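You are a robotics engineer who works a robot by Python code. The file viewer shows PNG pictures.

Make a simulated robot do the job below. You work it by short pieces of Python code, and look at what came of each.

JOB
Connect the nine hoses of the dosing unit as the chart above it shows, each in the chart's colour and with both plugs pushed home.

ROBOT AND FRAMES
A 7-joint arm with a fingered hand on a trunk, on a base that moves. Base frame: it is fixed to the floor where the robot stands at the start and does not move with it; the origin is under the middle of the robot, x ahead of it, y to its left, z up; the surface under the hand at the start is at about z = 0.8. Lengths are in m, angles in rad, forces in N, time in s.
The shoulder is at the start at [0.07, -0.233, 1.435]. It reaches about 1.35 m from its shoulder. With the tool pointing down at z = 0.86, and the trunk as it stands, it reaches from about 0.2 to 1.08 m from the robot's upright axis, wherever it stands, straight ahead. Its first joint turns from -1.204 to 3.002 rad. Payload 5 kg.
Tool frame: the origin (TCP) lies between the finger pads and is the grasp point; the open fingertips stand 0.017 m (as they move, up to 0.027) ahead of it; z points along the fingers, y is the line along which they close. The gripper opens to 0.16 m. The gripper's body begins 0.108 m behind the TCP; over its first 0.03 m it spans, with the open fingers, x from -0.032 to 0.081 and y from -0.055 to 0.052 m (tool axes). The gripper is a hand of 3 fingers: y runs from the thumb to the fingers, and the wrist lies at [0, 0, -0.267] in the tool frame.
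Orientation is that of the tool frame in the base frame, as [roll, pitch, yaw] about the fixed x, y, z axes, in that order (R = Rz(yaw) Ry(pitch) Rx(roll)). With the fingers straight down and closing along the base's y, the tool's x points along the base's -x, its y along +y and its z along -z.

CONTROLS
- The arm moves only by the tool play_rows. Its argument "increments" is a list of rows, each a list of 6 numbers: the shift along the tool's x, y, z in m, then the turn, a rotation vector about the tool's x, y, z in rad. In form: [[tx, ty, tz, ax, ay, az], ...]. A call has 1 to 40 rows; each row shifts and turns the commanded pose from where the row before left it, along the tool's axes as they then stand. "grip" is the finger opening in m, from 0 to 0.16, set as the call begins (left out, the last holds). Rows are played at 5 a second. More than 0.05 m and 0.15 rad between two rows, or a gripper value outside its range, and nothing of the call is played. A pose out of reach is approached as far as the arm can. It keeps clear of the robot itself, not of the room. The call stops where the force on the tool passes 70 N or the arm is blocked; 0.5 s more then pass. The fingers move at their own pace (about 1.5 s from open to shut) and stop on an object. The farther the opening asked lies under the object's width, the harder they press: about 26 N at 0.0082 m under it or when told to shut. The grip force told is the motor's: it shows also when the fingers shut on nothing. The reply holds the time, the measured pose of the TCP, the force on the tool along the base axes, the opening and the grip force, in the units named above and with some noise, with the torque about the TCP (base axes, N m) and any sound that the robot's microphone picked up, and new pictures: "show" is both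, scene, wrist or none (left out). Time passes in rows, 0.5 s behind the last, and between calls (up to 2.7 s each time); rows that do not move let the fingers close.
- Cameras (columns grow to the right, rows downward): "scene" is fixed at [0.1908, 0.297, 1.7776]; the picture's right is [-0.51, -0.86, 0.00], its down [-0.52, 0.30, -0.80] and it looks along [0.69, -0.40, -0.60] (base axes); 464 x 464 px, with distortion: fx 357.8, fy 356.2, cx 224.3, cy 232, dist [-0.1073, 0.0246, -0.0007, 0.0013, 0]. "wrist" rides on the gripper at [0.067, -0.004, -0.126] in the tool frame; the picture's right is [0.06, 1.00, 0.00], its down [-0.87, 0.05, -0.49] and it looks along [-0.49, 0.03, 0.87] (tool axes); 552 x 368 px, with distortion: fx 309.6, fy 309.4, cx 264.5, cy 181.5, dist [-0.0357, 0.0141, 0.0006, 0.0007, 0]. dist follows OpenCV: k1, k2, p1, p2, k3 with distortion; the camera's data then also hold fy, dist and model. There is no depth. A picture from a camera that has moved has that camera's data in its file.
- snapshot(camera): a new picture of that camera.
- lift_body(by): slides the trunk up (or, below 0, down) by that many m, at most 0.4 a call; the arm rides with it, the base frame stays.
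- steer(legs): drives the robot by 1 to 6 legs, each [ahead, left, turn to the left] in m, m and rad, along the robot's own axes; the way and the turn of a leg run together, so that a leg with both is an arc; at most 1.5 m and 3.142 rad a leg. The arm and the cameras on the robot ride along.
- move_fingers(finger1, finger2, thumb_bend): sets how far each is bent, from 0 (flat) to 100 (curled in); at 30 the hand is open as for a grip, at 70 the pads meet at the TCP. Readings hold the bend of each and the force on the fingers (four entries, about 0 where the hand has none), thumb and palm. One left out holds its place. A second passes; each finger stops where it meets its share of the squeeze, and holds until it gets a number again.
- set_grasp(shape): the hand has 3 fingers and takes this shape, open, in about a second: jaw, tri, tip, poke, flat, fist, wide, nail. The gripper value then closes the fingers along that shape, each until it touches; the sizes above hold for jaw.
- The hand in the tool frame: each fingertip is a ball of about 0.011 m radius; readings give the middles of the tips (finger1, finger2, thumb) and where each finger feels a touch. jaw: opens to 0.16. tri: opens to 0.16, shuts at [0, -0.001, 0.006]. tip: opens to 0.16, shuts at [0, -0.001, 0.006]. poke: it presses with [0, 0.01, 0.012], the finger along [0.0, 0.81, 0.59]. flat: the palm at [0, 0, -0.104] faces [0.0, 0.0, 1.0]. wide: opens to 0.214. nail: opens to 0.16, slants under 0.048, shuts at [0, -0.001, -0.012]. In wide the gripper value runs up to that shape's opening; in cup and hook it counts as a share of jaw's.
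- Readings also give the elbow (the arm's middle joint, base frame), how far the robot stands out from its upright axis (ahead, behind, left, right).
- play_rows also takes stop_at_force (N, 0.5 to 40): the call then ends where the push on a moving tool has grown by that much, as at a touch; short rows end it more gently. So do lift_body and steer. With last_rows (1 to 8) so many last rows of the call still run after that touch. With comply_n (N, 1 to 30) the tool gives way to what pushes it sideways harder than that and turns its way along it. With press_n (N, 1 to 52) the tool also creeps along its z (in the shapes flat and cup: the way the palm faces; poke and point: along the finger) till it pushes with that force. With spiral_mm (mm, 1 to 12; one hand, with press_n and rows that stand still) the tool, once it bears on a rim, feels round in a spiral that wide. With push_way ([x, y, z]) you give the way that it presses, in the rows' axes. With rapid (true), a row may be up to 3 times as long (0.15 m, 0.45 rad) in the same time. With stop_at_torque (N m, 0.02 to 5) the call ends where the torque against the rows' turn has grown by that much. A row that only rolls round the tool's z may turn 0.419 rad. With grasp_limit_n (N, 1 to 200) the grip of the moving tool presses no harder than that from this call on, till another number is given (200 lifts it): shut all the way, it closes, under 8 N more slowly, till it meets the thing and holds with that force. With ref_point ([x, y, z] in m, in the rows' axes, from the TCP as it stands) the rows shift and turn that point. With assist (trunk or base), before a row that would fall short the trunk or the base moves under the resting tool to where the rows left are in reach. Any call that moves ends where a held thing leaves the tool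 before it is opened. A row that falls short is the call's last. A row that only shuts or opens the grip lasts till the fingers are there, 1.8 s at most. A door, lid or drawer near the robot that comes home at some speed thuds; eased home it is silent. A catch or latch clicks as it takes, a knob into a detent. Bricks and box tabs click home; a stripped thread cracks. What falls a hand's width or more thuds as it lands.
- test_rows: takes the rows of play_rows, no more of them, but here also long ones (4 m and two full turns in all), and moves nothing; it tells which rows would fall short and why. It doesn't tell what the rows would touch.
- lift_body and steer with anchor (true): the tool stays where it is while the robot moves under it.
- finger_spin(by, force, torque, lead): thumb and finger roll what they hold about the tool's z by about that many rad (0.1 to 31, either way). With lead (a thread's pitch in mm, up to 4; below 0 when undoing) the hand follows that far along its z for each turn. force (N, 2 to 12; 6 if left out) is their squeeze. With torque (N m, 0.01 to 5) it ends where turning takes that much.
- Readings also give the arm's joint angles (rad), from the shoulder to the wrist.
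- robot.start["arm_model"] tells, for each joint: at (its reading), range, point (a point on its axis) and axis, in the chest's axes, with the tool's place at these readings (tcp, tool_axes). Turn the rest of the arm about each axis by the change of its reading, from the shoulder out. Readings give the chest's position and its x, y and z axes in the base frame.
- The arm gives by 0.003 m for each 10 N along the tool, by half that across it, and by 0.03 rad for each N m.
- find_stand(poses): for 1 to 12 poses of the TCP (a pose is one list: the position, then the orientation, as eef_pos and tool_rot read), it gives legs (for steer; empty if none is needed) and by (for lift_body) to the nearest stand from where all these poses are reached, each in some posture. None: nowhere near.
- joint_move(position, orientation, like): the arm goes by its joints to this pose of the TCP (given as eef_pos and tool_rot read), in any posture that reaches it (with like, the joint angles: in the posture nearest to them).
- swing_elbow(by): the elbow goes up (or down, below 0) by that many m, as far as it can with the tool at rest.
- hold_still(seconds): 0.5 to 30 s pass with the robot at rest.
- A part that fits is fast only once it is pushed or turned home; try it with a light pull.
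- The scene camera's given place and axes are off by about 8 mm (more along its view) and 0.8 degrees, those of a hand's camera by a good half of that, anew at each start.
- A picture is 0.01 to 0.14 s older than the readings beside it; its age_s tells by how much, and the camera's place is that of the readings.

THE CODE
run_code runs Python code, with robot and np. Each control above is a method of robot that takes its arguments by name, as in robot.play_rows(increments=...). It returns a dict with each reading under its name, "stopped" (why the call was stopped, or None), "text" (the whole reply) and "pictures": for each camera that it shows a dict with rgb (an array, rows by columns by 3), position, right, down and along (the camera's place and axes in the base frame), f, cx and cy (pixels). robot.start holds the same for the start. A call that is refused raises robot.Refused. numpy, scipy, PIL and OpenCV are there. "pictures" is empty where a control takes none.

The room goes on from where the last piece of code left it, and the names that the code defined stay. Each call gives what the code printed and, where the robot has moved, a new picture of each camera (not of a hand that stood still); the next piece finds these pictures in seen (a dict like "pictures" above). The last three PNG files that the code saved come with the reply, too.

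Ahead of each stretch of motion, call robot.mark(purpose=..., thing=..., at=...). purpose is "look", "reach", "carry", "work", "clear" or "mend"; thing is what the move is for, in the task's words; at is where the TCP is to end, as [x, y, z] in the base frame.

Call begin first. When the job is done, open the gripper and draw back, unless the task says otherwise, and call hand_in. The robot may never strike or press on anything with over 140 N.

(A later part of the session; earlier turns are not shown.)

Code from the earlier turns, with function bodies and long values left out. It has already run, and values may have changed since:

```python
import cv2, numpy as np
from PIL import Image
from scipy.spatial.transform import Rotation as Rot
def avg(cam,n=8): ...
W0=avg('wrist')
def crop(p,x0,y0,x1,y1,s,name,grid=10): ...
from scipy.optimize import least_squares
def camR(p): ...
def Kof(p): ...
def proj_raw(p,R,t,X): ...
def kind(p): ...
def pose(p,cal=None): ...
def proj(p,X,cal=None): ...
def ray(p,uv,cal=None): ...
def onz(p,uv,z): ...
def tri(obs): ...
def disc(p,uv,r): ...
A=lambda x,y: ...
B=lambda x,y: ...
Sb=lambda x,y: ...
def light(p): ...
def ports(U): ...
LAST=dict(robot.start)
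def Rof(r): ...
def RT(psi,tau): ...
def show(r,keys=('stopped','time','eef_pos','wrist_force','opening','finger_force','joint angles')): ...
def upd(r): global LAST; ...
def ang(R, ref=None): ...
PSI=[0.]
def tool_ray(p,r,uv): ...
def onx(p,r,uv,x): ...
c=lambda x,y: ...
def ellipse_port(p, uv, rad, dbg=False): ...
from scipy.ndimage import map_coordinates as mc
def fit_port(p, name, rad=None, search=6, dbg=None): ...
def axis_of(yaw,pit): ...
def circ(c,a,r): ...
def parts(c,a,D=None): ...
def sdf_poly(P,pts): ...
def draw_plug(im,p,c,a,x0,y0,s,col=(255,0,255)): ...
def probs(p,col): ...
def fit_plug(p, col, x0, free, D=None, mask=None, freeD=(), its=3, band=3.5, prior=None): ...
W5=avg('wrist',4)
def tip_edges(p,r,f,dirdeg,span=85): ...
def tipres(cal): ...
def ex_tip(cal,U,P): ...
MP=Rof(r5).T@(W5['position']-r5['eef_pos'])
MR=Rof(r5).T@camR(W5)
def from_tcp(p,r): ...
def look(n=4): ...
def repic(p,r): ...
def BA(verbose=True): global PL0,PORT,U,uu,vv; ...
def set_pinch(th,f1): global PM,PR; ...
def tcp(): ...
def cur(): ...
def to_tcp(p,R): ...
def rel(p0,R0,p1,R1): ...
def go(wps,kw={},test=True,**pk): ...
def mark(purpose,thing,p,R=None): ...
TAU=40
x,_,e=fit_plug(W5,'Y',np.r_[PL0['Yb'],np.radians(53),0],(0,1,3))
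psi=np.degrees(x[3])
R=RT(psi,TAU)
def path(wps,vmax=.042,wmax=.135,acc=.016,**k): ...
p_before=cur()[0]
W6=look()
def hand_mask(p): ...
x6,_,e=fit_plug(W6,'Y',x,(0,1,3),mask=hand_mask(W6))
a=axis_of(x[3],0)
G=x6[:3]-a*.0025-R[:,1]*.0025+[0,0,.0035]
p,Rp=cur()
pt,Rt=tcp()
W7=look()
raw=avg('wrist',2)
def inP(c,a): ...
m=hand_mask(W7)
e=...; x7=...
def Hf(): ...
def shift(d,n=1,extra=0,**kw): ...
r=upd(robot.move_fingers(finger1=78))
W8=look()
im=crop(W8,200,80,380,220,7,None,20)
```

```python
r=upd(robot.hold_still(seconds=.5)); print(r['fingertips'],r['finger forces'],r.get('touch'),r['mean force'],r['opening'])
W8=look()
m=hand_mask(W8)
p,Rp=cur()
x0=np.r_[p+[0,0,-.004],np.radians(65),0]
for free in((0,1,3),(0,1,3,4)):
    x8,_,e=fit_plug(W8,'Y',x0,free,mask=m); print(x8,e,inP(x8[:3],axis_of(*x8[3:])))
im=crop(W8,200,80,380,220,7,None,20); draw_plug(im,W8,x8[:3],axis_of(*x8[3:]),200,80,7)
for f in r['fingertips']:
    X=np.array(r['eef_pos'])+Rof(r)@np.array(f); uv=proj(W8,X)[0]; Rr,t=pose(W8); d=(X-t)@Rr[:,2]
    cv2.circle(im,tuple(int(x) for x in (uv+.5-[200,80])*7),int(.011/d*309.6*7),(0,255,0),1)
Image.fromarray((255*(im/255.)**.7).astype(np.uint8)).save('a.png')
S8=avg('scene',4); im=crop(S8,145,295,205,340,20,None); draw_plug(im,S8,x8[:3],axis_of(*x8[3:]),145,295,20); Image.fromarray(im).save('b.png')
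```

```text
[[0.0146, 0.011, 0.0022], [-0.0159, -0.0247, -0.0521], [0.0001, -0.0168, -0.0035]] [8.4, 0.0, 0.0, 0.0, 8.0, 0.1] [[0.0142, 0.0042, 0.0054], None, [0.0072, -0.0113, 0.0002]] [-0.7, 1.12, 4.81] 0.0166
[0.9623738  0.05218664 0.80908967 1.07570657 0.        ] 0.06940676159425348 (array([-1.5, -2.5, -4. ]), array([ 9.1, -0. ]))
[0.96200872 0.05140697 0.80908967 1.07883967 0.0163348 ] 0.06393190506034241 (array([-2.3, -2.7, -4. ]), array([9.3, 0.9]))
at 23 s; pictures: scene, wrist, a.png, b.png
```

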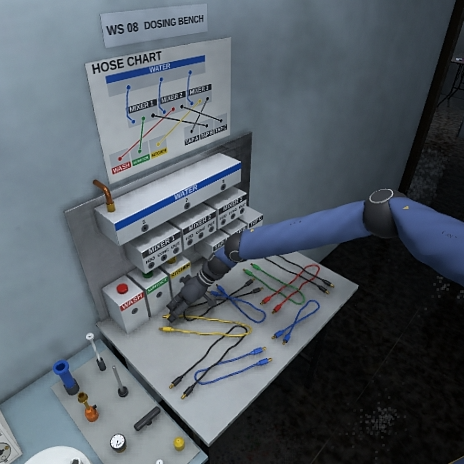

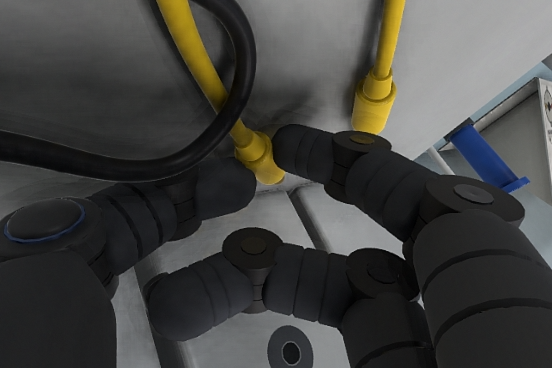

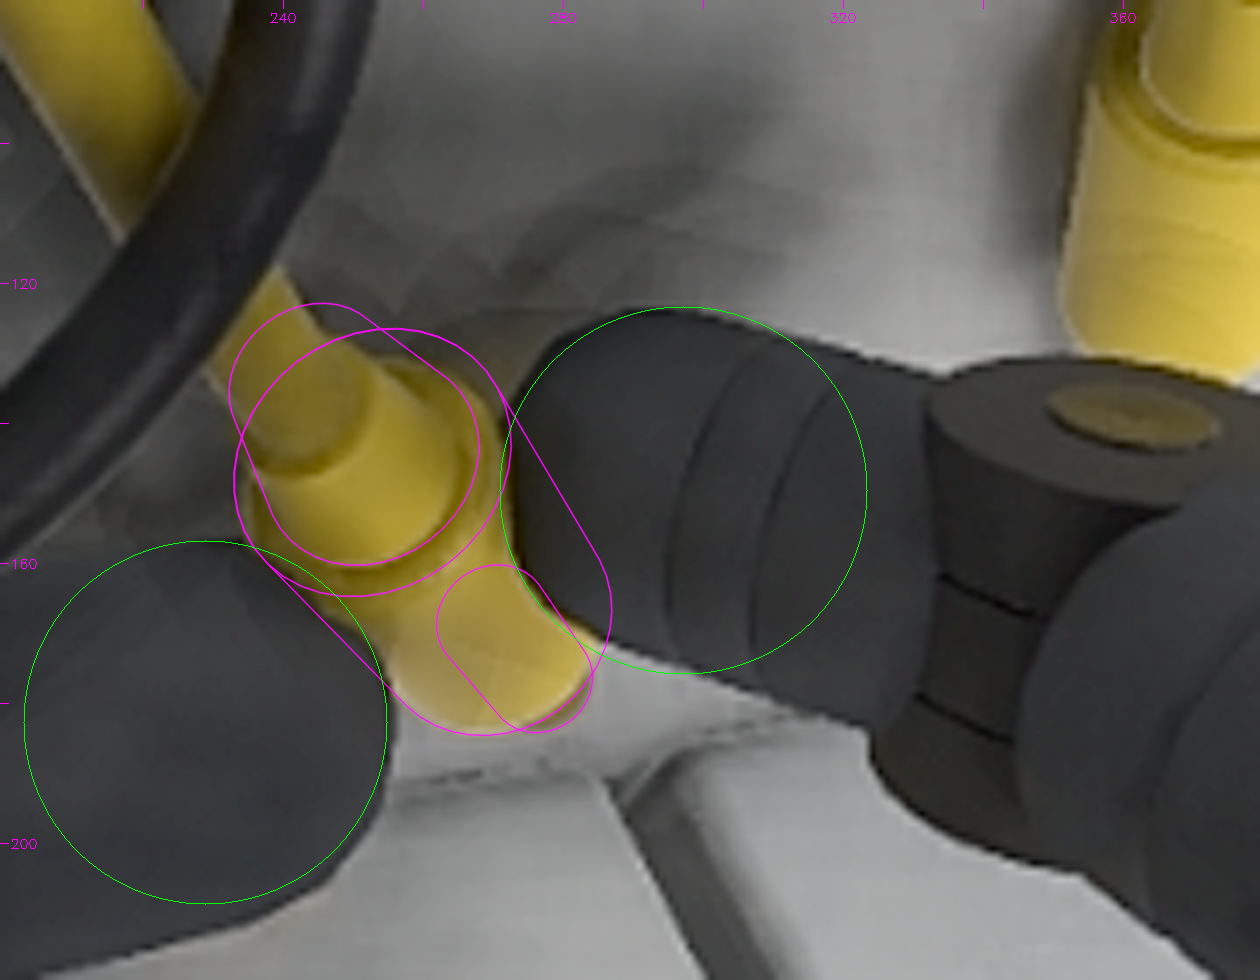

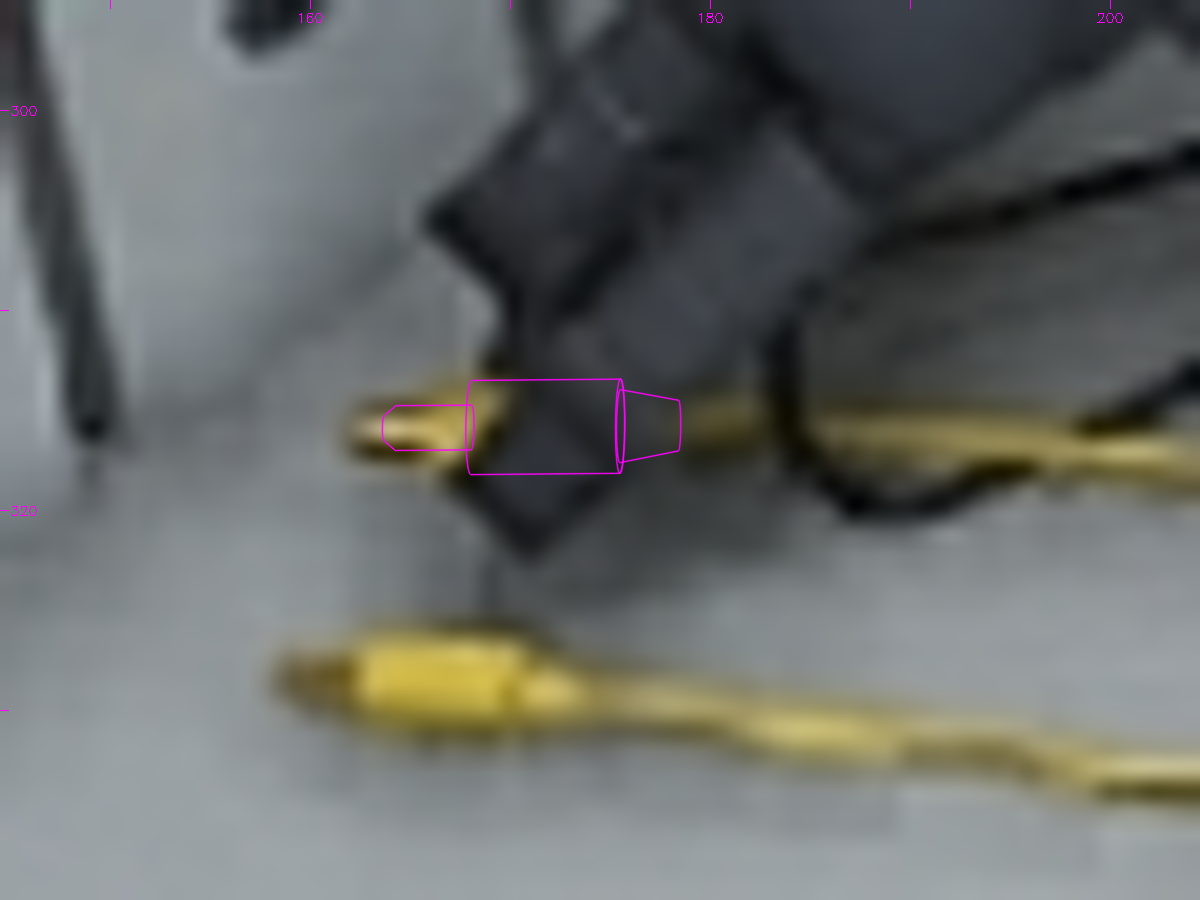

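```python
PSIU=np.degrees(U[2]); p,Rp=cur()
mark('carry','yellow hose plug',PORT['KIT']-uu*.015,RT(PSIU-9,TAU))
r=go([(p+[0,0,.025]-uu*.004,psi,TAU)],vmax=.012,acc=.005)
print(r['fingertips'],r['finger forces'],r.get('touch'),r['opening'])
W9=look(2); im=crop(W9,180,60,380,220,6,'a.png',20)
```

```text
5 rows; err mm [ 0.2 -0.4 -0.4] ang [52.7 39.9] bank -0.0 | None t 24.0 F [-0.3, -0.4, 0.0] ff [12.7, 0.1, 0.0, 0.0, 12.9, 0.1] 
[[0.0146, 0.011, 0.0022], [-0.0159, -0.0247, -0.0521], [-0.0005, -0.0142, -0.0029]] [12.7, 0.1, 0.0, 0.0, 12.9, 0.1] [[0.0126, 0.0043, 0.0031], None, [0.0069, -0.0095, 0.0072]] 0.0148
at 24 s; pictures: scene, wrist, a.png
```

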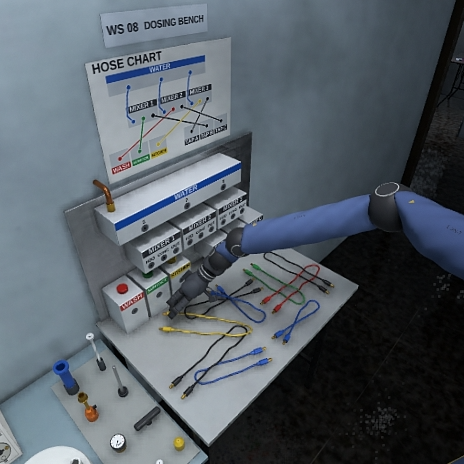

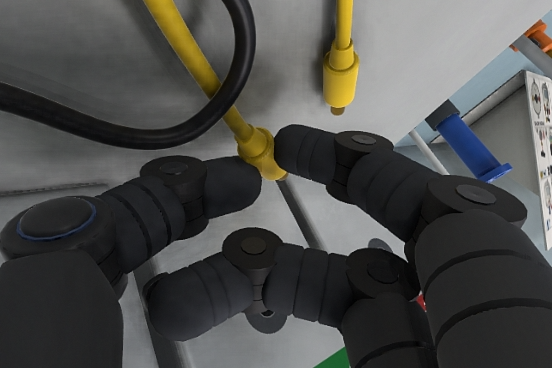

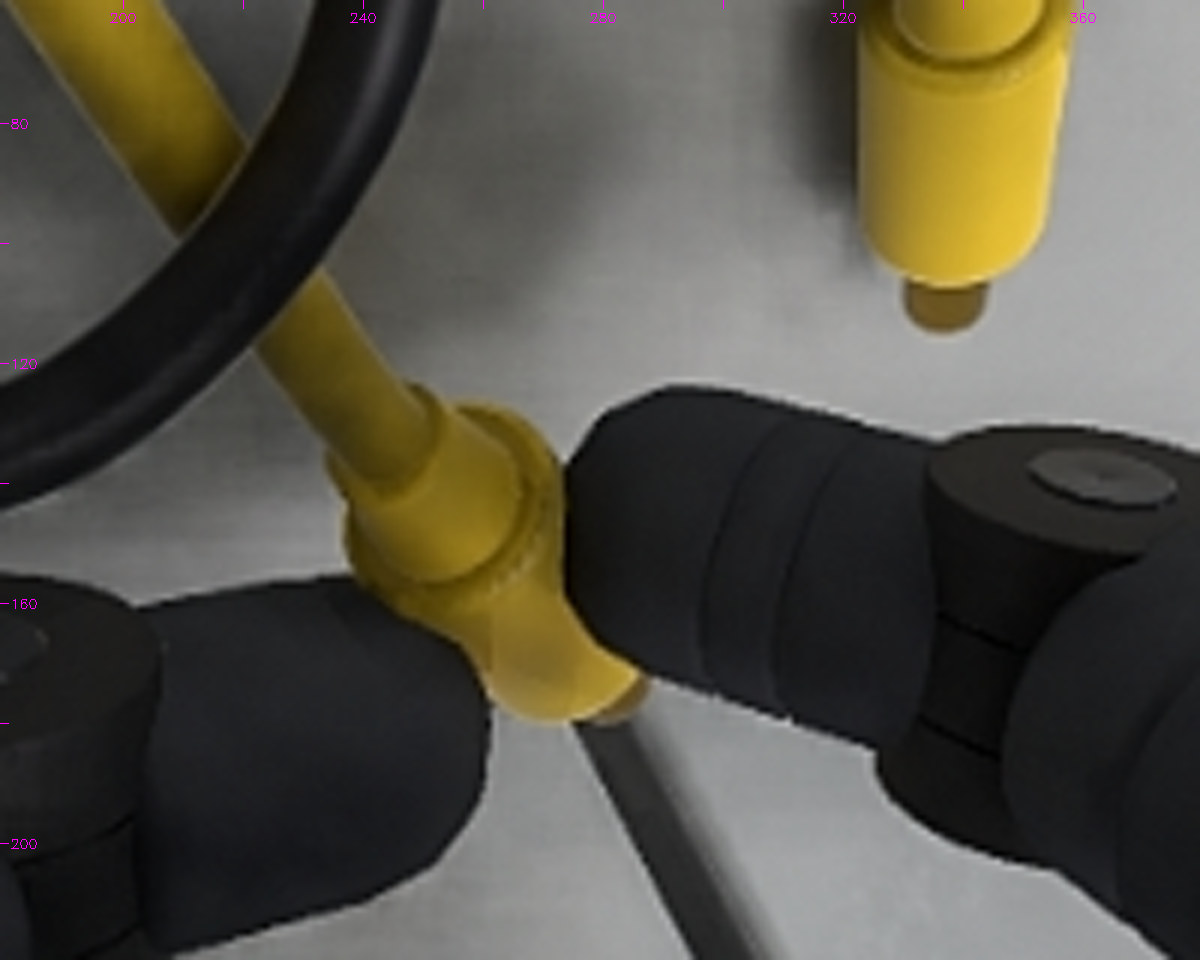

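```python
def gam(im,g=.7): return (255*(im/255.)**g).astype(np.uint8)
a1=crop(W9,312,25,372,125,10,None); a2=crop(W6,325,20,385,120,10,None)
Image.fromarray(gam(np.hstack([a1,a2]),.8)).save('a.png')
Image.fromarray(gam(crop(W9,225,105,300,190,13,None))).save('b.png')
```

```text
at 24 s; pictures: a.png, b.png
```

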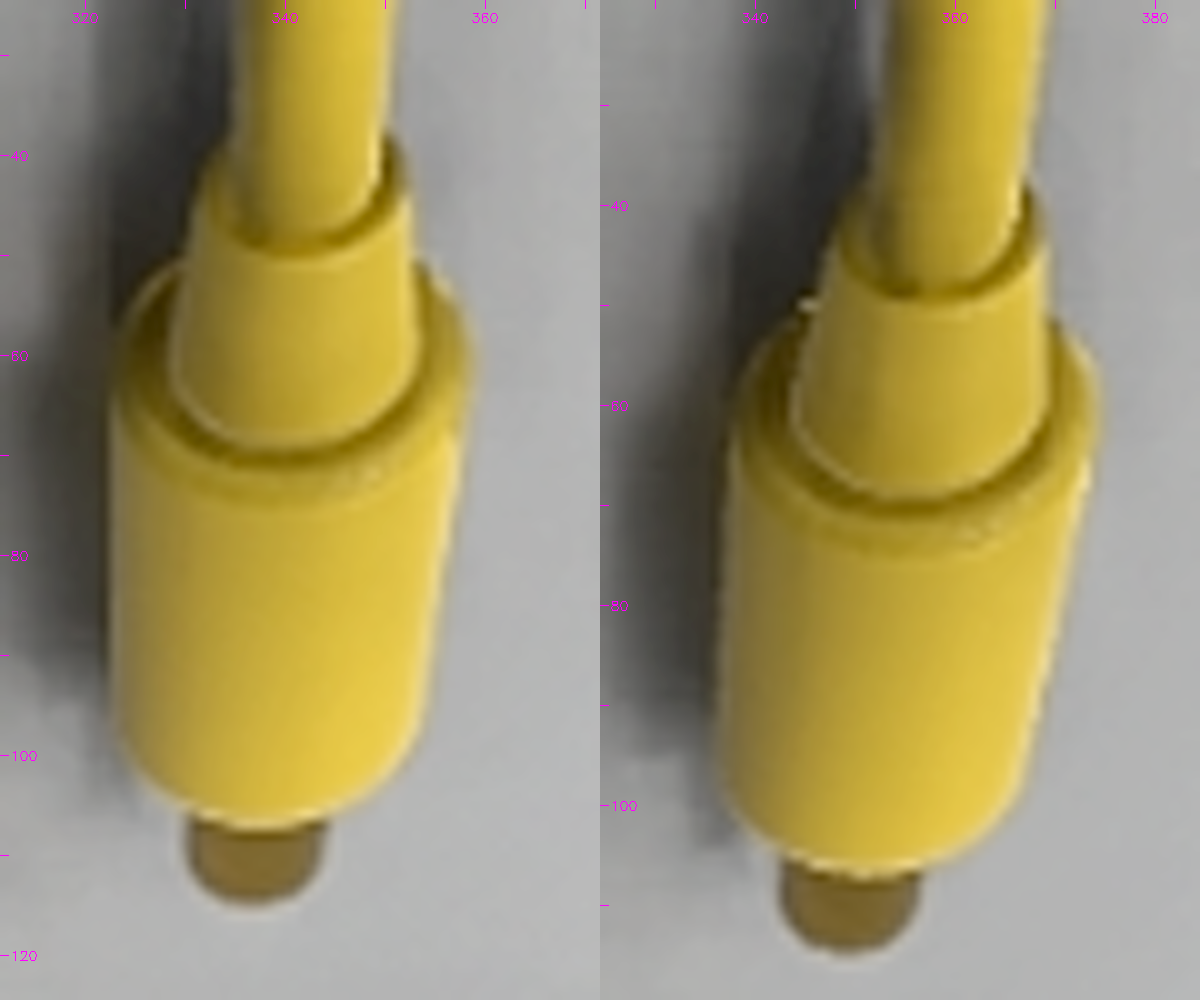

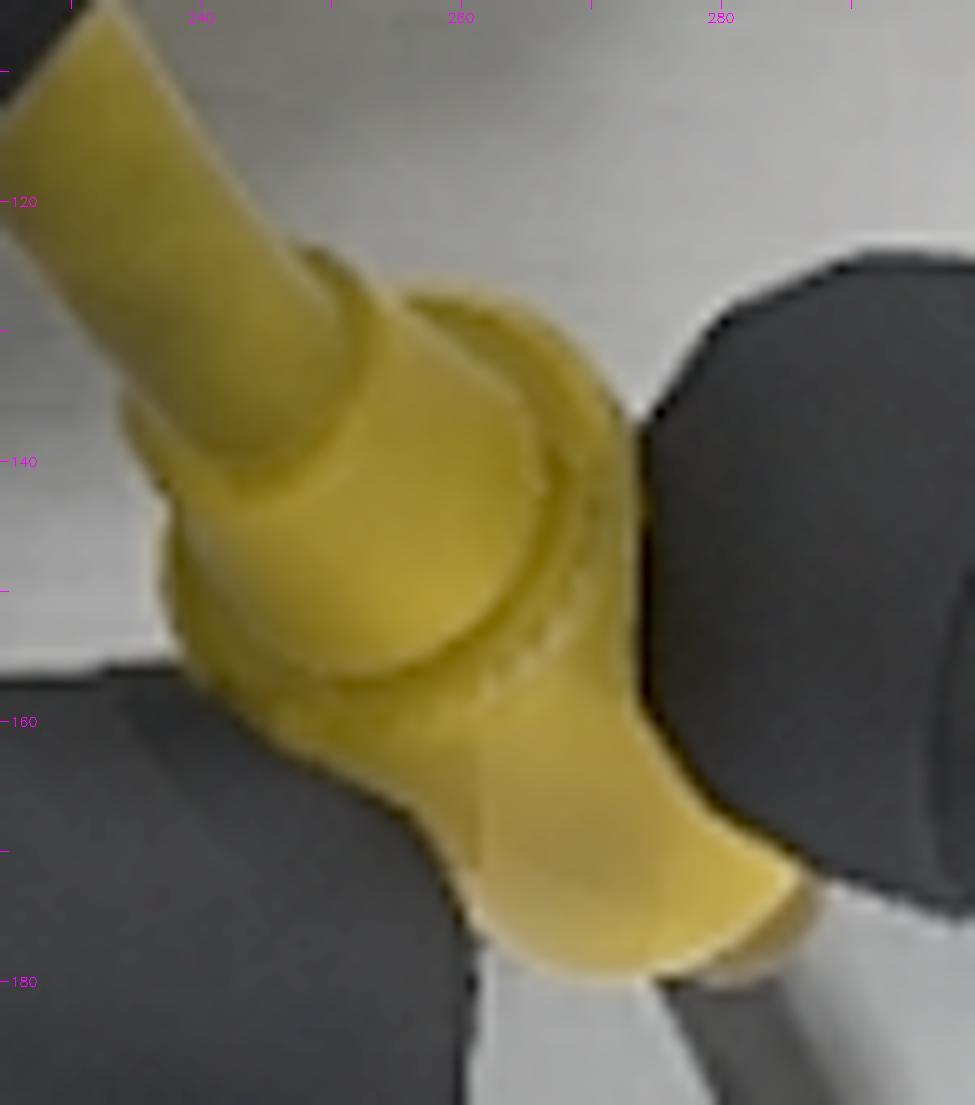

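```python
DIM=dict(rb=.008,lb=.0255,rc0=.0057,rc1=.0043,lc=.011,rp=.0037,lp=.015,rh=.0031,ch=.001)
def parts(c,a,D=None):
    D=D or DIM; h=D['lb']/2; tp=h+D['lp']; ch=D.get('ch',.001)
    return [np.r_[circ(c+a*h,a,D['rb']-ch*.5),circ(c+a*(h-ch*.5),a,D['rb']),circ(c-a*(h-ch),a,D['rb']),circ(c-a*h,a,D['rb']-ch)],
            np.r_[circ(c-a*h,a,D['rc0']),circ(c-a*(h+D['lc']),a,D['rc1'])],
            np.r_[circ(c+a*h,a,D['rp']),circ(c+a*(tp-.002),a,D['rp']),circ(c+a*tp,a,D['rp']*.6)],
            np.r_[circ(c-a*(h+D['lc']),a,D['rh']),circ(c-a*(h+D['lc']+.02),a,D['rh'])],
            circ(c-a*(h+D['lc']),a,D['rc1'])]
def outline(P,step=1.5):
    H=P[cv2.convexHull(P.astype(np.float32),returnPoints=False).ravel()]; H2=np.r_[H,H[:1]]; s=np.r_[0,np.cumsum(np.linalg.norm(np.diff(H2,axis=0),axis=1))]
    t=np.arange(0,s[-1],step); f=lambda t:np.c_[np.interp(t%s[-1],s,H2[:,0]),np.interp(t%s[-1],s,H2[:,1])]
    Q=f(t); T=f(t+.7)-f(t-.7); N=np.c_[T[:,1],-T[:,0]]; N/=np.linalg.norm(N,axis=1,keepdims=True); N*=np.sign(((Q-H.mean(0))*N).sum(1))[:,None]; return Q,N
def lab(p):
    if 'lab' not in p:
        L=cv2.cvtColor(p['rgb'].astype(np.float32)/255,cv2.COLOR_RGB2Lab); p['lab']=cv2.GaussianBlur(L,(0,0),.5)
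    return p['lab']
def find_edges(p,x,D,rng,mask,col,internal=True):
    c=x[:3];a=axis_of(*x[3:5]); PP=[proj(p,Q) for Q in parts(c,a,D)]; Lb=lab(p); out=[]
    behind=(pose(p)[1]-c)@a/np.linalg.norm(pose(p)[1]-c)<-.45
    ts=np.arange(-rng-1.5,rng+1.51,.25)
    for k in (0,1,2,4):
        Q,N=outline(PP[k]); S=np.array([sdf_poly(PP[j],Q) for j in range(4)])
        oth=[j for j in range(4) if j!=k and not(k==4 and j==1)]; ext=(S[oth].min(0)>1.2)
        typ=np.where(ext,1,0)
        if k==4: typ=np.where(behind&internal&(S[1]<-2)&(S[3]>1),3,0)
        if k==1 and behind and internal: typ=np.where((S[0]<-2.5)&(S[3]>2),2,typ)
        if k==0 and behind: typ=np.where((S[2]<-1.5)&(S[1]>2),4,typ)
        for q,n,t in zip(Q,N,typ):
            if not t: continue
            P=q+ts[:,None]*n; 
            if P.min()<1 or P[:,0].max()>Lb.shape[1]-2 or P[:,1].max()>Lb.shape[0]-2: continue
            V=np.stack([mc(Lb[...,j],[P[:,1],P[:,0]],order=1) for j in range(3)],1); Gd=np.gradient(V,axis=0)*4
            if t==1:
                if col=='K' or k==2: g=np.hypot(np.clip(Gd[:,0],0,None),np.clip(-np.gradient(np.hypot(V[:,1],V[:,2]))*4,0,None))
                else: g=np.clip(-np.gradient(np.hypot(V[:,1],V[:,2]))*4,0,None)+.5*abs(Gd[:,0])
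            elif t==2: g=np.clip(-Gd[:,0],0,None)
            elif t==3: g=np.clip(Gd[:,0],0,None)
            else: g=np.linalg.norm(Gd,axis=1)
            w=g*np.exp(-ts**2/(2*(rng*1.2)**2))*(abs(ts)<=rng); i=w.argmax()
            if g[i]<(3 if t in(1,4) else 1.2) or g[i]<max(g[i-1],g[i+1]): continue
            den=g[i-1]-2*g[i]+g[i+1]; te=ts[i]+(.25*.5*(g[i-1]-g[i+1])/den if den<0 else 0); e=q+te*n
            if mask is not None:
                o=e+2.5*n*(t==1)
                if not mask[int(round(np.clip(o[1],0,mask.shape[0]-1))),int(round(np.clip(o[0],0,mask.shape[1]-1)))]: continue
            out.append((k,t,e[0],e[1]))
    return np.array(out).reshape(-1,4)
def edge_res(p,x,D,E):
    PP=parts(x[:3],axis_of(*x[3:5]),D); r=np.zeros(len(E))
    for k in set(E[:,0].astype(int)): m=E[:,0]==k; r[m]=sdf_poly(proj(p,PP[k]),E[m,2:])
    return r
def lsq(f,n,h=.02,**k): return least_squares(f,np.zeros(n),jac=lambda q:np.stack([(f(q+h*e)-f(q-h*e))/(2*h) for e in np.eye(n)],1),max_nfev=20,**k)
def fit_edge(p,col,x0,free,mask=None,rngs=(4,2.5,1.5,1.2),prior=None,D=None):
    x=np.array(x0,float); D=D or DIM; free=list(free); sc=np.array([.001]*3+[.03]*2)[free]
    for rg in rngs:
        E=find_edges(p,x,D,rg,mask,col)
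        def f(q):
            y=x.copy(); y[free]+=q*sc; r=edge_res(p,y,D,E); return r if prior is None else np.r_[r,prior(y)]
        s=lsq(f,len(free),loss='cauchy',f_scale=max(.3,rg/4)); x[free]+=s.x*sc
    r=edge_res(p,x,D,E); return x,E,float(np.median(abs(r))),int((abs(r)<.6).sum())
def view_fit(p,x,E=None,s=11,half=45,g=.7,marks=(),ctr=None):
    c=(proj(p,x[:3])[0] if ctr is None else np.array(ctr)).astype(int); x0,y0=np.clip(c-half,0,[p['rgb'].shape[1]-2*half,p['rgb'].shape[0]-2*half])
    im=gam(crop(p,x0,y0,x0+2*half,y0+2*half,s,None),g); im=np.ascontiguousarray(im); a=axis_of(*x[3:5])
    for Q in [parts(x[:3],a)[k] for k in(0,1,2,4)]:
        P=(proj(p,Q)-[x0,y0]+.5)*s; cv2.polylines(im,[cv2.convexHull((P*16).astype(np.int32))],True,(255,0,255),1,cv2.LINE_AA,4)
    if E is not None:
        for e in E: cv2.circle(im,tuple(int(v) for v in (e[2:]-[x0,y0]+.5)*s),2,(0,255,255),-1)
    for X in marks: cv2.drawMarker(im,tuple(int(v) for v in (proj(p,X)[0]-[x0,y0]+.5)*s),(255,0,0),0,16,2)
    return im
# joint dimension fit
views=[(W5,'Y',np.r_[0.9220,0.0888,.808,.97,0]),(W6,'Y',np.r_[0.9215,0.0879,.808,.969,0]),(W9,'Y',np.r_[0.9215,0.0879,.808,.969,0]),(W7,'Y',np.r_[0.9226,0.0864,.808,.98,0]),(W5,'Y',np.r_[0.9637,0.0595,.808,.919,0]),
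(W0,'B',np.r_[PL0['B3a'],-1.723,0]),(W0,'B',np.r_[PL0['B3b'],-1.72,0]),(W0,'B',np.r_[PL0['B1b'],1.67,0]),(W0,'R',np.r_[PL0['Rb'],1.745,0])]
xs=[fit_plug(p,c,x_,(0,1,3),mask=hand_mask(p))[0] for p,c,x_ in views]
keys=['rb','lb','rc0','rc1','lc','rp','lp']
for rg in(2.5,1.5,1.2):
    Es=[find_edges(p,x_,DIM,rg,hand_mask(p),c) for (p,c,_),x_ in zip(views,xs)]
    def un(q): 
        D=dict(DIM); D.update({k:DIM[k]+q[i]*.001 for i,k in enumerate(keys)}); return D,[x_+np.r_[q[7+4*i:9+4*i]*.001,0,q[9+4*i:11+4*i]*.03] for i,x_ in enumerate(xs)]
    def f(q):
        D,X=un(q); return np.concatenate([np.r_[edge_res(v[0],y,D,E),y[4]/.03] for v,y,E in zip(views,X,Es)])
    s=lsq(f,7+4*len(xs),loss='cauchy',f_scale=.4); DIM,xs=un(s.x)
print({k:float(round(v,5)) for k,v in DIM.items()},np.median(abs(s.fun))); print(np.array(xs))
p,Rp=cur(); m=hand_mask(W9)
x9,_,e=fit_plug(W9,'Y',np.r_[p+[0,0,-.004],np.radians(62),0],(0,1,3,4),mask=m)
x9,E,e,n=fit_edge(W9,'Y',x9,range(5),mask=m); print(x9,e,n,len(E),inP(x9[:3],axis_of(*x9[3:])))
Image.fromarray(np.hstack([view_fit(W9,xs[2],Es[2],s=8),view_fit(W9,x9,E,s=8)])).save('a.png')
S9=avg('scene',3); Image.fromarray(view_fit(S9,x9,s=20,half=20)).save('b.png')
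```

```text
{'rb': 0.00791, 'lb': 0.02635, 'rc0': 0.00543, 'rc1': 0.00426, 'lc': 0.01037, 'rp': 0.00384, 'lp': 0.01567, 'rh': 0.0031, 'ch': 0.001} 0.12048133310068465
[[ 0.92189279  0.08859876  0.808       0.96954318  0.00043002]
 [ 0.9212177   0.08730532  0.808       0.97793855 -0.00731879]
 [ 0.92231527  0.0883811   0.808       0.97061707  0.00396445]
 [ 0.92210079  0.08524925  0.808       0.98582492 -0.0091655 ]
 [ 0.96388234  0.05967597  0.808       0.92300485 -0.06229048]
 [ 0.6598426  -0.11850693  0.80805626 -1.71894241  0.00020484]
 [ 0.70154583 -0.12502647  0.80805626 -1.72330592  0.00007416]
 [ 0.71979327 -0.22031701  0.80805626  1.66261466 -0.00011992]
 [ 0.86216039 -0.27146132  0.80805626  1.76614832 -0.00005204]]
[0.95985369 0.05509593 0.8304433  1.14704155 0.01492589] 0.13768569270280295 60 66 (array([ 2.8, -0.7, -7.3]), array([13.1,  0.9]))
at 24 s; pictures: a.png, b.png
```

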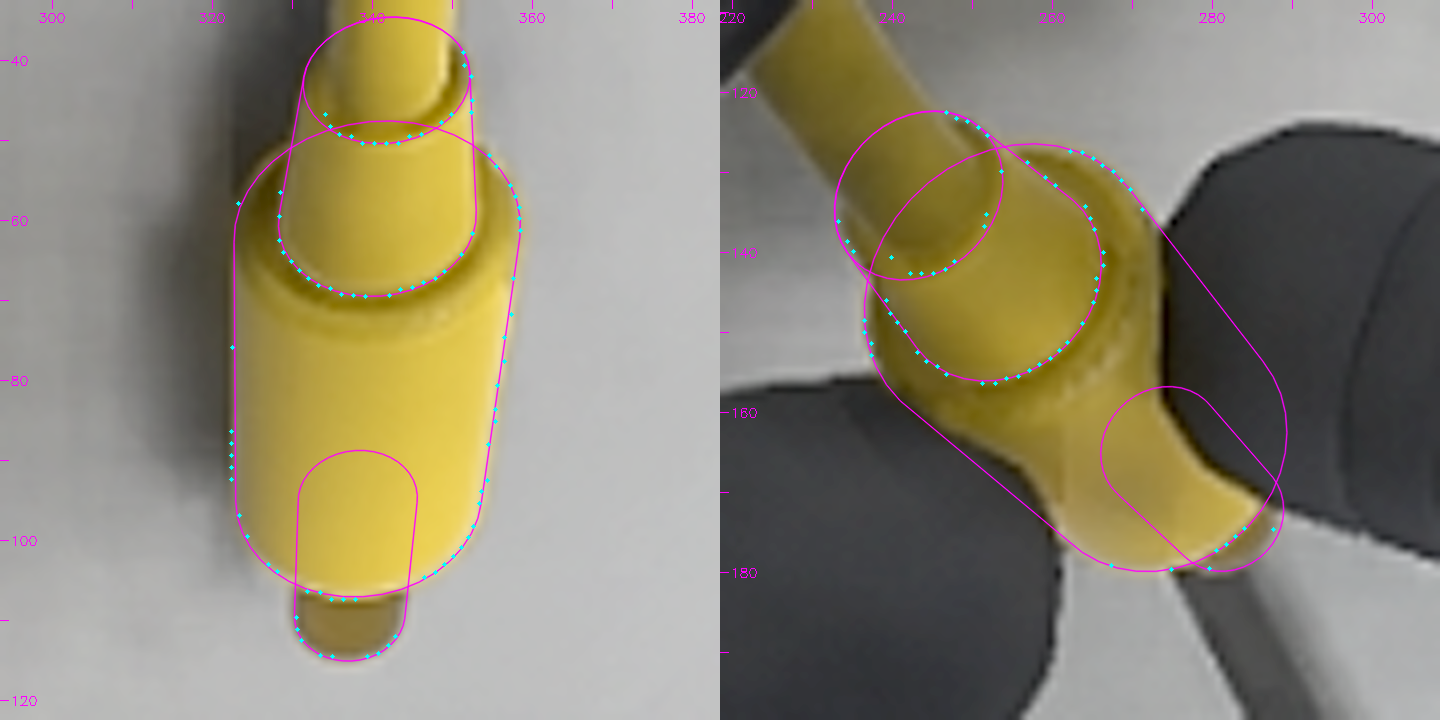

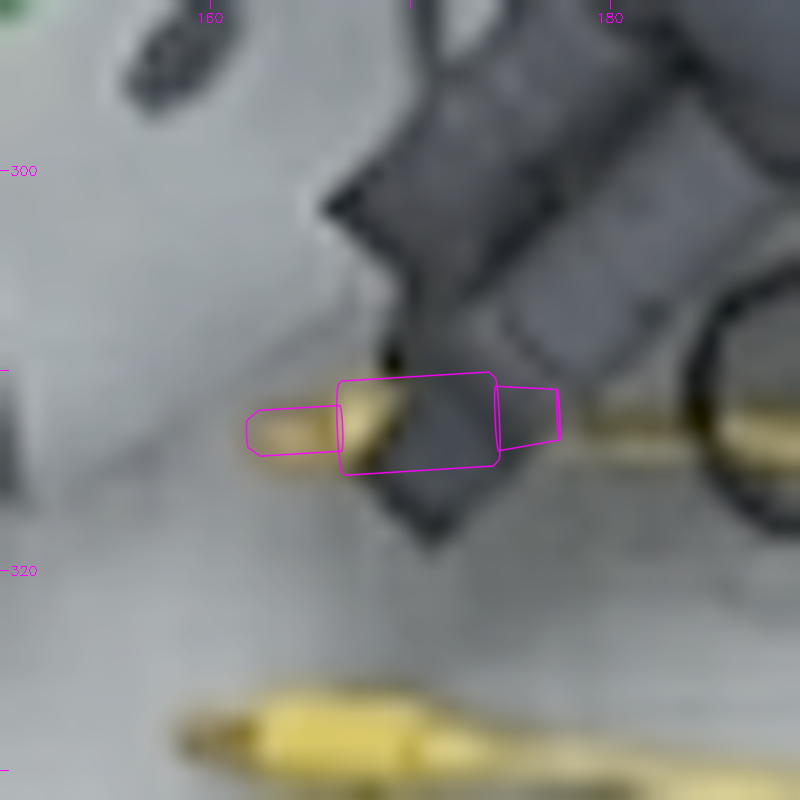

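```python
DIM.update(rb=.0079,lb=.0263,rc0=.0054,rc1=.00425,lc=.0104,rp=.00385,lp=.0157)
TIP=DIM['lb']/2+DIM['lp']
x8b,E,e,n=fit_edge(W8,'Y',x8,range(5),mask=hand_mask(W8)); print('at close',x8b,e,n)
HOLD={}
def set_hold(x):
    p,R=cur(); HOLD['c']=R.T@(x[:3]-p); HOLD['a']=R.T@axis_of(*x[3:5])
def held_x():
    p,R=cur(); a=R@HOLD['a']; return np.r_[p+R@HOLD['c'],np.arctan2(a[1],a[0]),np.arcsin(a[2])]
def pose_for(tip,axis,bank=0):
    # hand pose that puts the plug's tip at tip with that axis, pinch line level
    aP=HOLD['a']; y=np.array([0,1.,0]); y=y-aP*(y@aP); y/=np.linalg.norm(y)
    yw=np.cross([0,0,1.],axis); yw/=np.linalg.norm(yw); yw=Rot.from_rotvec(axis*np.radians(bank)).apply(yw)
    R=np.stack([axis,yw,np.cross(axis,yw)],1)@np.stack([aP,y,np.cross(aP,y)],1).T
    return tip-axis*TIP-R@HOLD['c'],R
def wp_(p,R,ref=None): a=ang(R,PSI[0] if ref is None else ref); return (p,a[0],a[1],R)
def hand_balls(ft=None):
    ft=ft or LAST['fingertips']
    return {'f1':(ft[0],.011),'th':(ft[2],.011),'f1dip':([.015,.036,-.019],.015),'f1pip':([.015,.052,-.059],.018),'f2dip':([-.015,-.003,-.036],.015),'f2pip':([-.015,.037,-.055],.018),'f2tip':([-.015,-.025,-.052],.011),'thdip':([0,-.038,-.022],.015),'thpip':([0,-.057,-.056],.018)}
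def face_gap(p,R,port):
    pt,Rt=to_tcp(p,R); return {k:round(float(((PORT[port]-(pt+Rt@np.array(c)))@uu-r_)*1000),1) for k,(c,r_) in hand_balls().items()}
set_hold(x9)
ph,Rh=pose_for(PORT['KIT']+uu*DIM['lp'],uu); print(ang(Rh),face_gap(ph,Rh,'KIT'))
pp,Rh=pose_for(PORT['KIT']-uu*.015,uu)
p,_=cur(); mid=(p+pp)/2-uu*.015+[0,0,.01]
mark('carry','yellow hose plug',ph,Rh)
r=go([(mid,(psi+ang(Rh)[0])/2,TAU),wp_(pp,Rh)],vmax=.03)
r=upd(robot.hold_still(seconds=.5)); print(r['fingertips'],r['finger forces'],r['mean force'])
W10=look(3); m=hand_mask(W10)
x10,E,e,n=fit_edge(W10,'Y',held_x(),range(5),mask=m); print(x10,e,n,len(E),inP(x10[:3],axis_of(*x10[3:])))
Image.fromarray(view_fit(W10,x10,E,marks=[PORT['KIT']])).save('a.png'); print(fit_port(W10,'KIT'))
```

```text
at close [ 0.96452217  0.05422502  0.80780686  1.09372336 -0.00568473] 0.10938642538937415 49
(np.float64(2.6700951806526816), np.float64(39.052908976557696)) {'f1': 4.6, 'th': 7.5, 'f1dip': 5.3, 'f1pip': 22.3, 'f2dip': 11.2, 'f2pip': 5.5, 'f2tip': 33.9, 'thdip': 25.2, 'thpip': 51.5}
9 rows; err mm [ 0.3  0.2 -0.2] ang [ 2.8 39.3] bank 0.1 | None t 26.4 F [-0.2, 0.3, -0.4] ff [12.7, 0.0, 0.0, 0.0, 13.2, 0.0] 
[[0.0146, 0.011, 0.0022], [-0.0159, -0.0247, -0.0521], [-0.0005, -0.0142, -0.0029]] [12.6, 0.0, 0.0, 0.0, 13.5, 0.1] [-0.33, 0.03, -0.5]
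[ 0.99548676 -0.03783644  0.88517756  0.26456532  0.06839133] 0.10923406388494072 43 44 (array([ 2.4, -0.7, -7.2]), array([12.2,  3.9]))
(array([288.16083869, 181.14346655]), array([-2.55604964,  1.72542223]), np.float64(1.0073326065869646), 25, 0.11942504799008571)
at 27 s; pictures: scene, wrist, a.png
```

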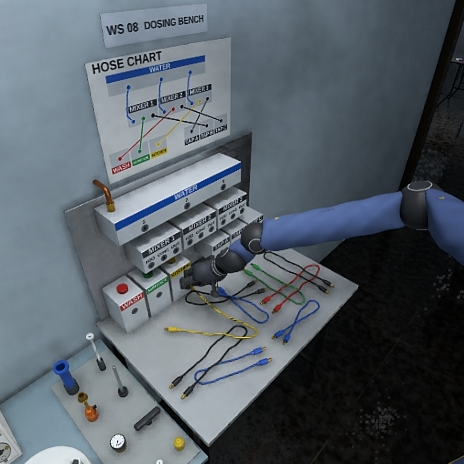

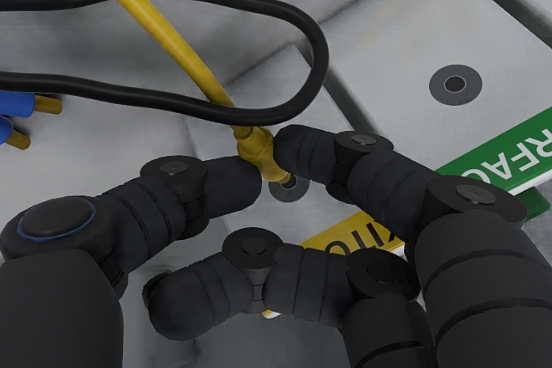

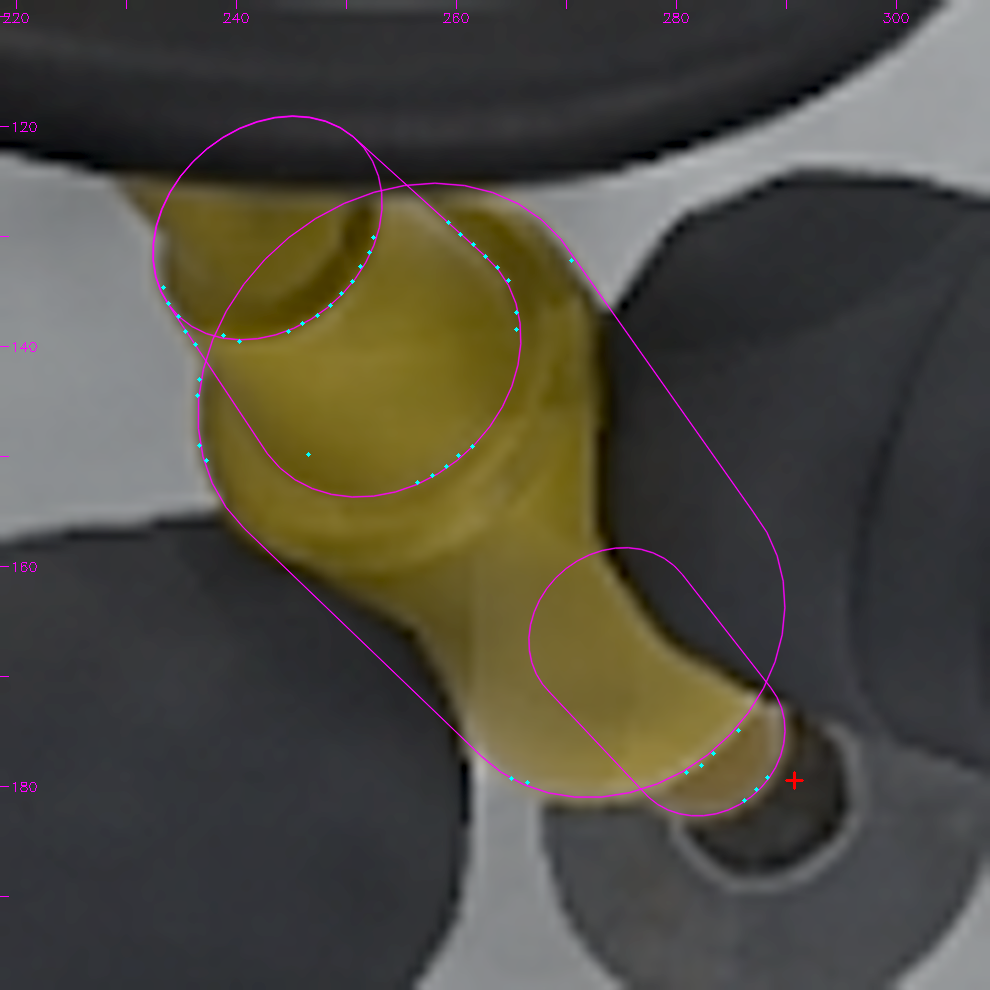

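```python
def vis_ports(p,names=None,search=7):
    out=[]; Rr,t=pose(p)
    for k in names or PORT:
        X=PORT[k]; d=(X-t)@Rr[:,2]
        if d<.05 or d>.45: continue
        uv=proj(p,X)[0]; rad=.012/d*309
        if not(rad*.3<uv[0]<552-rad*.3 and rad*.3<uv[1]<368-rad*.3): continue
        try: o=fit_port(p,k,search=search)
        except Exception as ex: continue
        if o[3]>=16 and o[4]<.3 and abs(o[2]-1)<.035: out.append((k,o))
    return out
def unit_offset(p,target,names=None,verbose=True):
    V=vis_ports(p,names); Rr,t=pose(p)
    def f(q):
        d=q[:3]*.001; w=q[3:]*.002; r=[q[:3]/1.5,q[3:]]
        for k,o in V:
            X=PORT[k]+d+np.cross(w,PORT[k]-PORT[target]); r.append((proj(p,X)[0]-o[0])/(.3 if o[3]>30 else .5)); 
            r.append([(((PORT[k]-t)@Rr[:,2])/((X-t)@Rr[:,2])*1.005-o[2])/(.006 if o[3]>35 else .015)])
        return np.concatenate(r)
    s=lsq(f,6,loss='soft_l1')
    if verbose: print('ports',[(k,o[1].round(1),round(float(o[2]),3),o[3]) for k,o in V],'offset u,v,z',np.round([s.x[:3]@uu,s.x[:3]@vv,s.x[2]],1))
    return s.x[:3]*.001
set_hold(x10)
d=unit_offset(W10,'KIT'); T=PORT['KIT']+d
def tip_err(T):
    x=held_x(); a=axis_of(*x[3:]); e=x[:3]+a*TIP-T; return np.round(np.array([e@uu,e@vv,e[2]])*1000,1),np.round([np.degrees(x[3])-PSIU,np.degrees(x[4])],1)
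print(tip_err(T))
p1,Rh=pose_for(T-uu*.004,uu)
mark('work','yellow hose plug into KITCHEN',pose_for(T+uu*DIM['lp'],uu)[0],Rh)
r=go([wp_(p1,Rh)],vmax=.008,acc=.005)
W11=look(3); m=hand_mask(W11)
x11,E,e,n=fit_edge(W11,'Y',held_x(),range(5),mask=m); print(x11,e,n,len(E),inP(x11[:3],axis_of(*x11[3:])))
set_hold(x11); d=unit_offset(W11,'KIT'); T=PORT['KIT']+d; print(tip_err(T))
Image.fromarray(view_fit(W11,x11,E,marks=[T])).save('a.png')
```

```text
ports [('SURF', array([-2.8,  0.9]), 1.008, 48), ('KIT', array([-2.6,  1.7]), 1.007, 25)] offset u,v,z [-0.5 -1.6  0.1]
(array([-13.2,   0.3,   2.1]), array([-0.6,  3.9]))
3 rows; err mm [-0.7  1.4  1.7] ang [ 3.2 35.3] bank -0.2 | None t 28.2 F [-0.5, 0.9, -0.5] ff [12.4, 0.1, 0.0, 0.1, 13.3, 0.1] 
[ 1.00497502 -0.03468213  0.88626407  0.25755321  0.04392856] 0.11761317874513821 38 42 (array([ 3.1, -0.7, -7.7]), array([11.6,  2.6]))
ports [('SURF', array([-1. ,  1.7]), 1.005, 48), ('KIT', array([-0.,  2.]), 1.01, 23)] offset u,v,z [ 0.5 -0.7  0.5]
(array([-4.2, -0.4,  2.1]), array([-1. ,  2.5]))
at 28 s; pictures: scene, wrist, a.png
```

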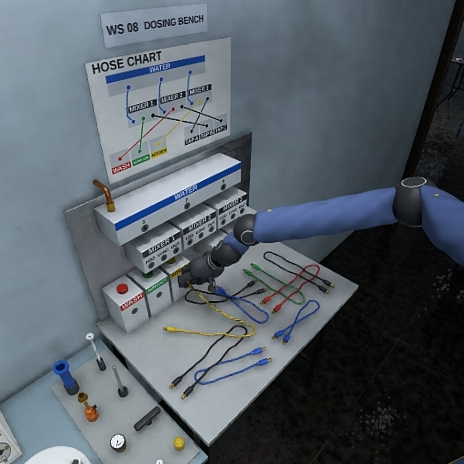

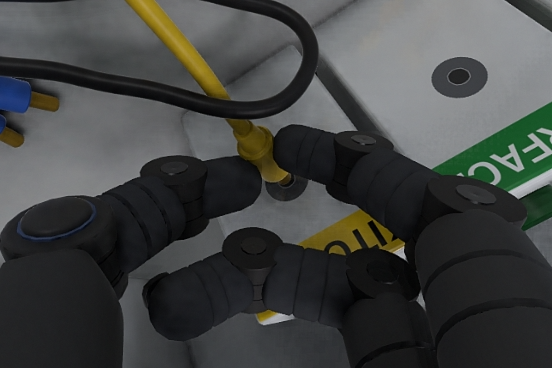

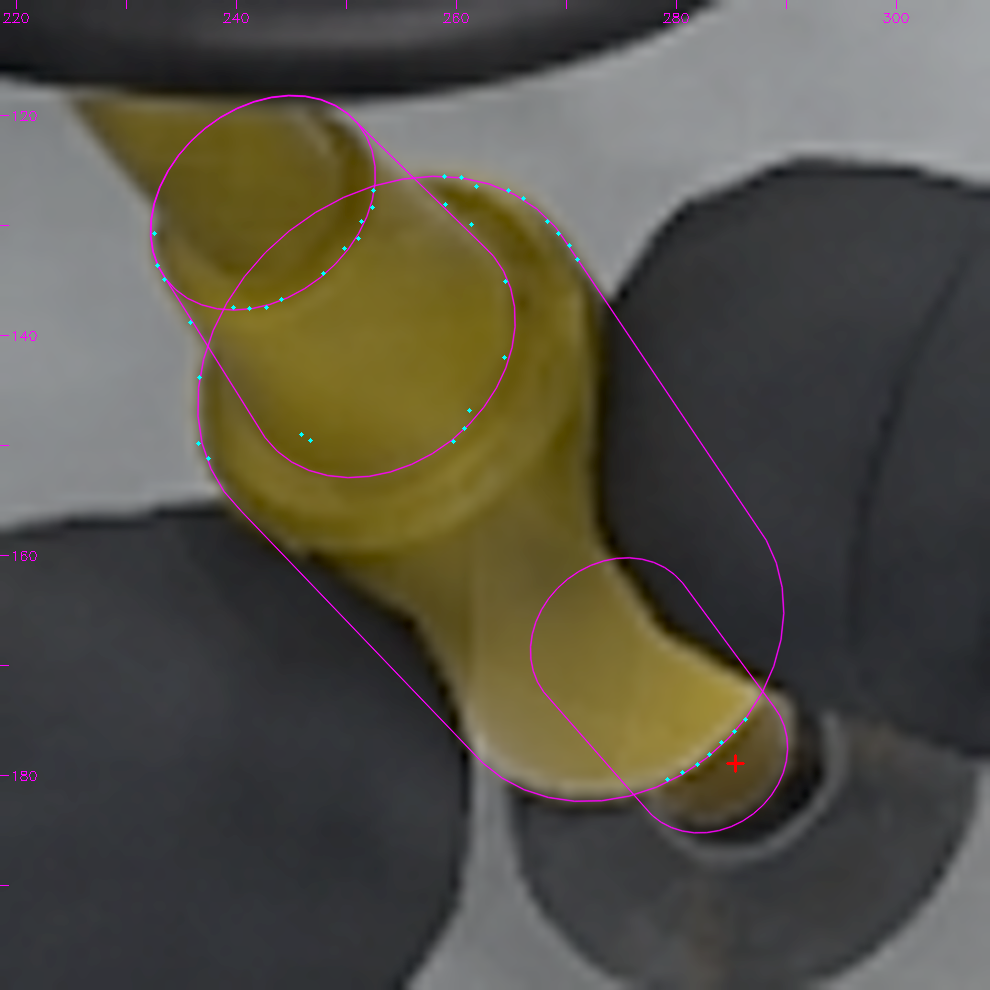

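```python
def rows_to(targets,start=None):
    p,R=start or cur(); rows=[]
    for q,Q in targets: rows.append([float(v) for v in rel(p,R,q,Q)]); p,R=q,Q
    return rows
def st(r): print(r['stopped'],'| t',r['time'],'F(u,v,z)',np.round([np.dot(r['wrist_force'],uu),np.dot(r['wrist_force'],vv),r['wrist_force'][2]],1),'mean',r.get('mean force'),'ff',r['finger forces'],[ (k,v) for k,v in r.items() if 'sound' in k or 'hear' in k])
p,R=cur(); e,_=tip_err(T); q=p-(e[1]*vv+e[2]*np.array([0,0,1.]))*.001
tg=[(q+uu*s_,R) for s_ in(.001,.004,.008,.012,.016,.020,.023)]
r=upd(robot.play_rows(increments=rows_to(tg),stop_at_force=6)); st(r); print(r['text']); print(tip_err(T))
W12=look(3); m=hand_mask(W12)
x12,E,e,n=fit_edge(W12,'Y',held_x(),range(5),mask=m); print(x12,e,n,len(E),inP(x12[:3],axis_of(*x12[3:])))
set_hold(x12); d=unit_offset(W12,'KIT'); T=PORT['KIT']+d; print(tip_err(T))
Image.fromarray(view_fit(W12,x12,E,marks=[T])).save('a.png')
```

```text
stopped in row 7: the force on the tool changed by as much as was asked; the commanded pose now lies on the row's line, as far along as the tool got | t 30.2 F(u,v,z) [-0.4 -0.6 -1.4] mean None ff [12.5, 0.0, 0.0, 0.1, 13.8, 0.0] []
time: 30.2
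eef_pos: [1.0193, -0.0341, 0.8956]
tool_rot: [2.654, 0.454, 2.733]
wrist_force: [-0.2, -0.7, -1.4]
moment: [-0.01, 0.01, 0.01]
opening: 0.0146
finger_force: 13.3
shape: fingers
bend: [71.0, 100.0, 66.0]
finger forces: [12.5, 0.0, 0.0, 0.1, 13.8, 0.0]
fingertips: [[0.0146, 0.011, 0.0022], [-0.0159, -0.0247, -0.0521], [-0.0005, -0.0142, -0.0029]]
touch: [[0.0123, 0.0048, 0.0052], -, [0.0069, -0.0094, 0.0082]]
joint angles: [1.375, 0.475, -1.768, 1.379, -0.625, -0.358, 1.042]
elbow: [0.574, -0.4551, 1.3235]
joints allow a turn about the tool's z of: [3.84, -4.538]
trunk travel left (down, up): [-0.82, 0.12]
robot x, y, heading: [-0.0028, -0.0001, -0.001]
stands out: [1.036, 0.28, 0.28, 0.554]
chest position: [0.0089, -0.0042, 1.4297]
chest axes: [[1.0, 0.0001, -0.0055], [0.0, 1.0, 0.0033], [0.0055, -0.0033, 1.0]]
stopped in row 7: the force on the tool changed by as much as was asked; the commanded pose now lies on the row's line, as far along as the tool got
(array([8.2, 0.1, 0. ]), array([-0.9,  2.3]))
[ 1.01767524 -0.03055669  0.88293521  0.26428357  0.06990254] 0.1500633044056059 23 30 (array([ 3.9, -0.5, -9.1]), array([11.9,  4.1]))
ports [('SURF', array([ 0.6, -2. ]), 1.018, 48)] offset u,v,z [-1.5 -0.1  0.1]
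(array([11. , -0.2, -0.1]), array([-0.6,  4. ]))
at 30 s; pictures: scene, wrist, a.png
```

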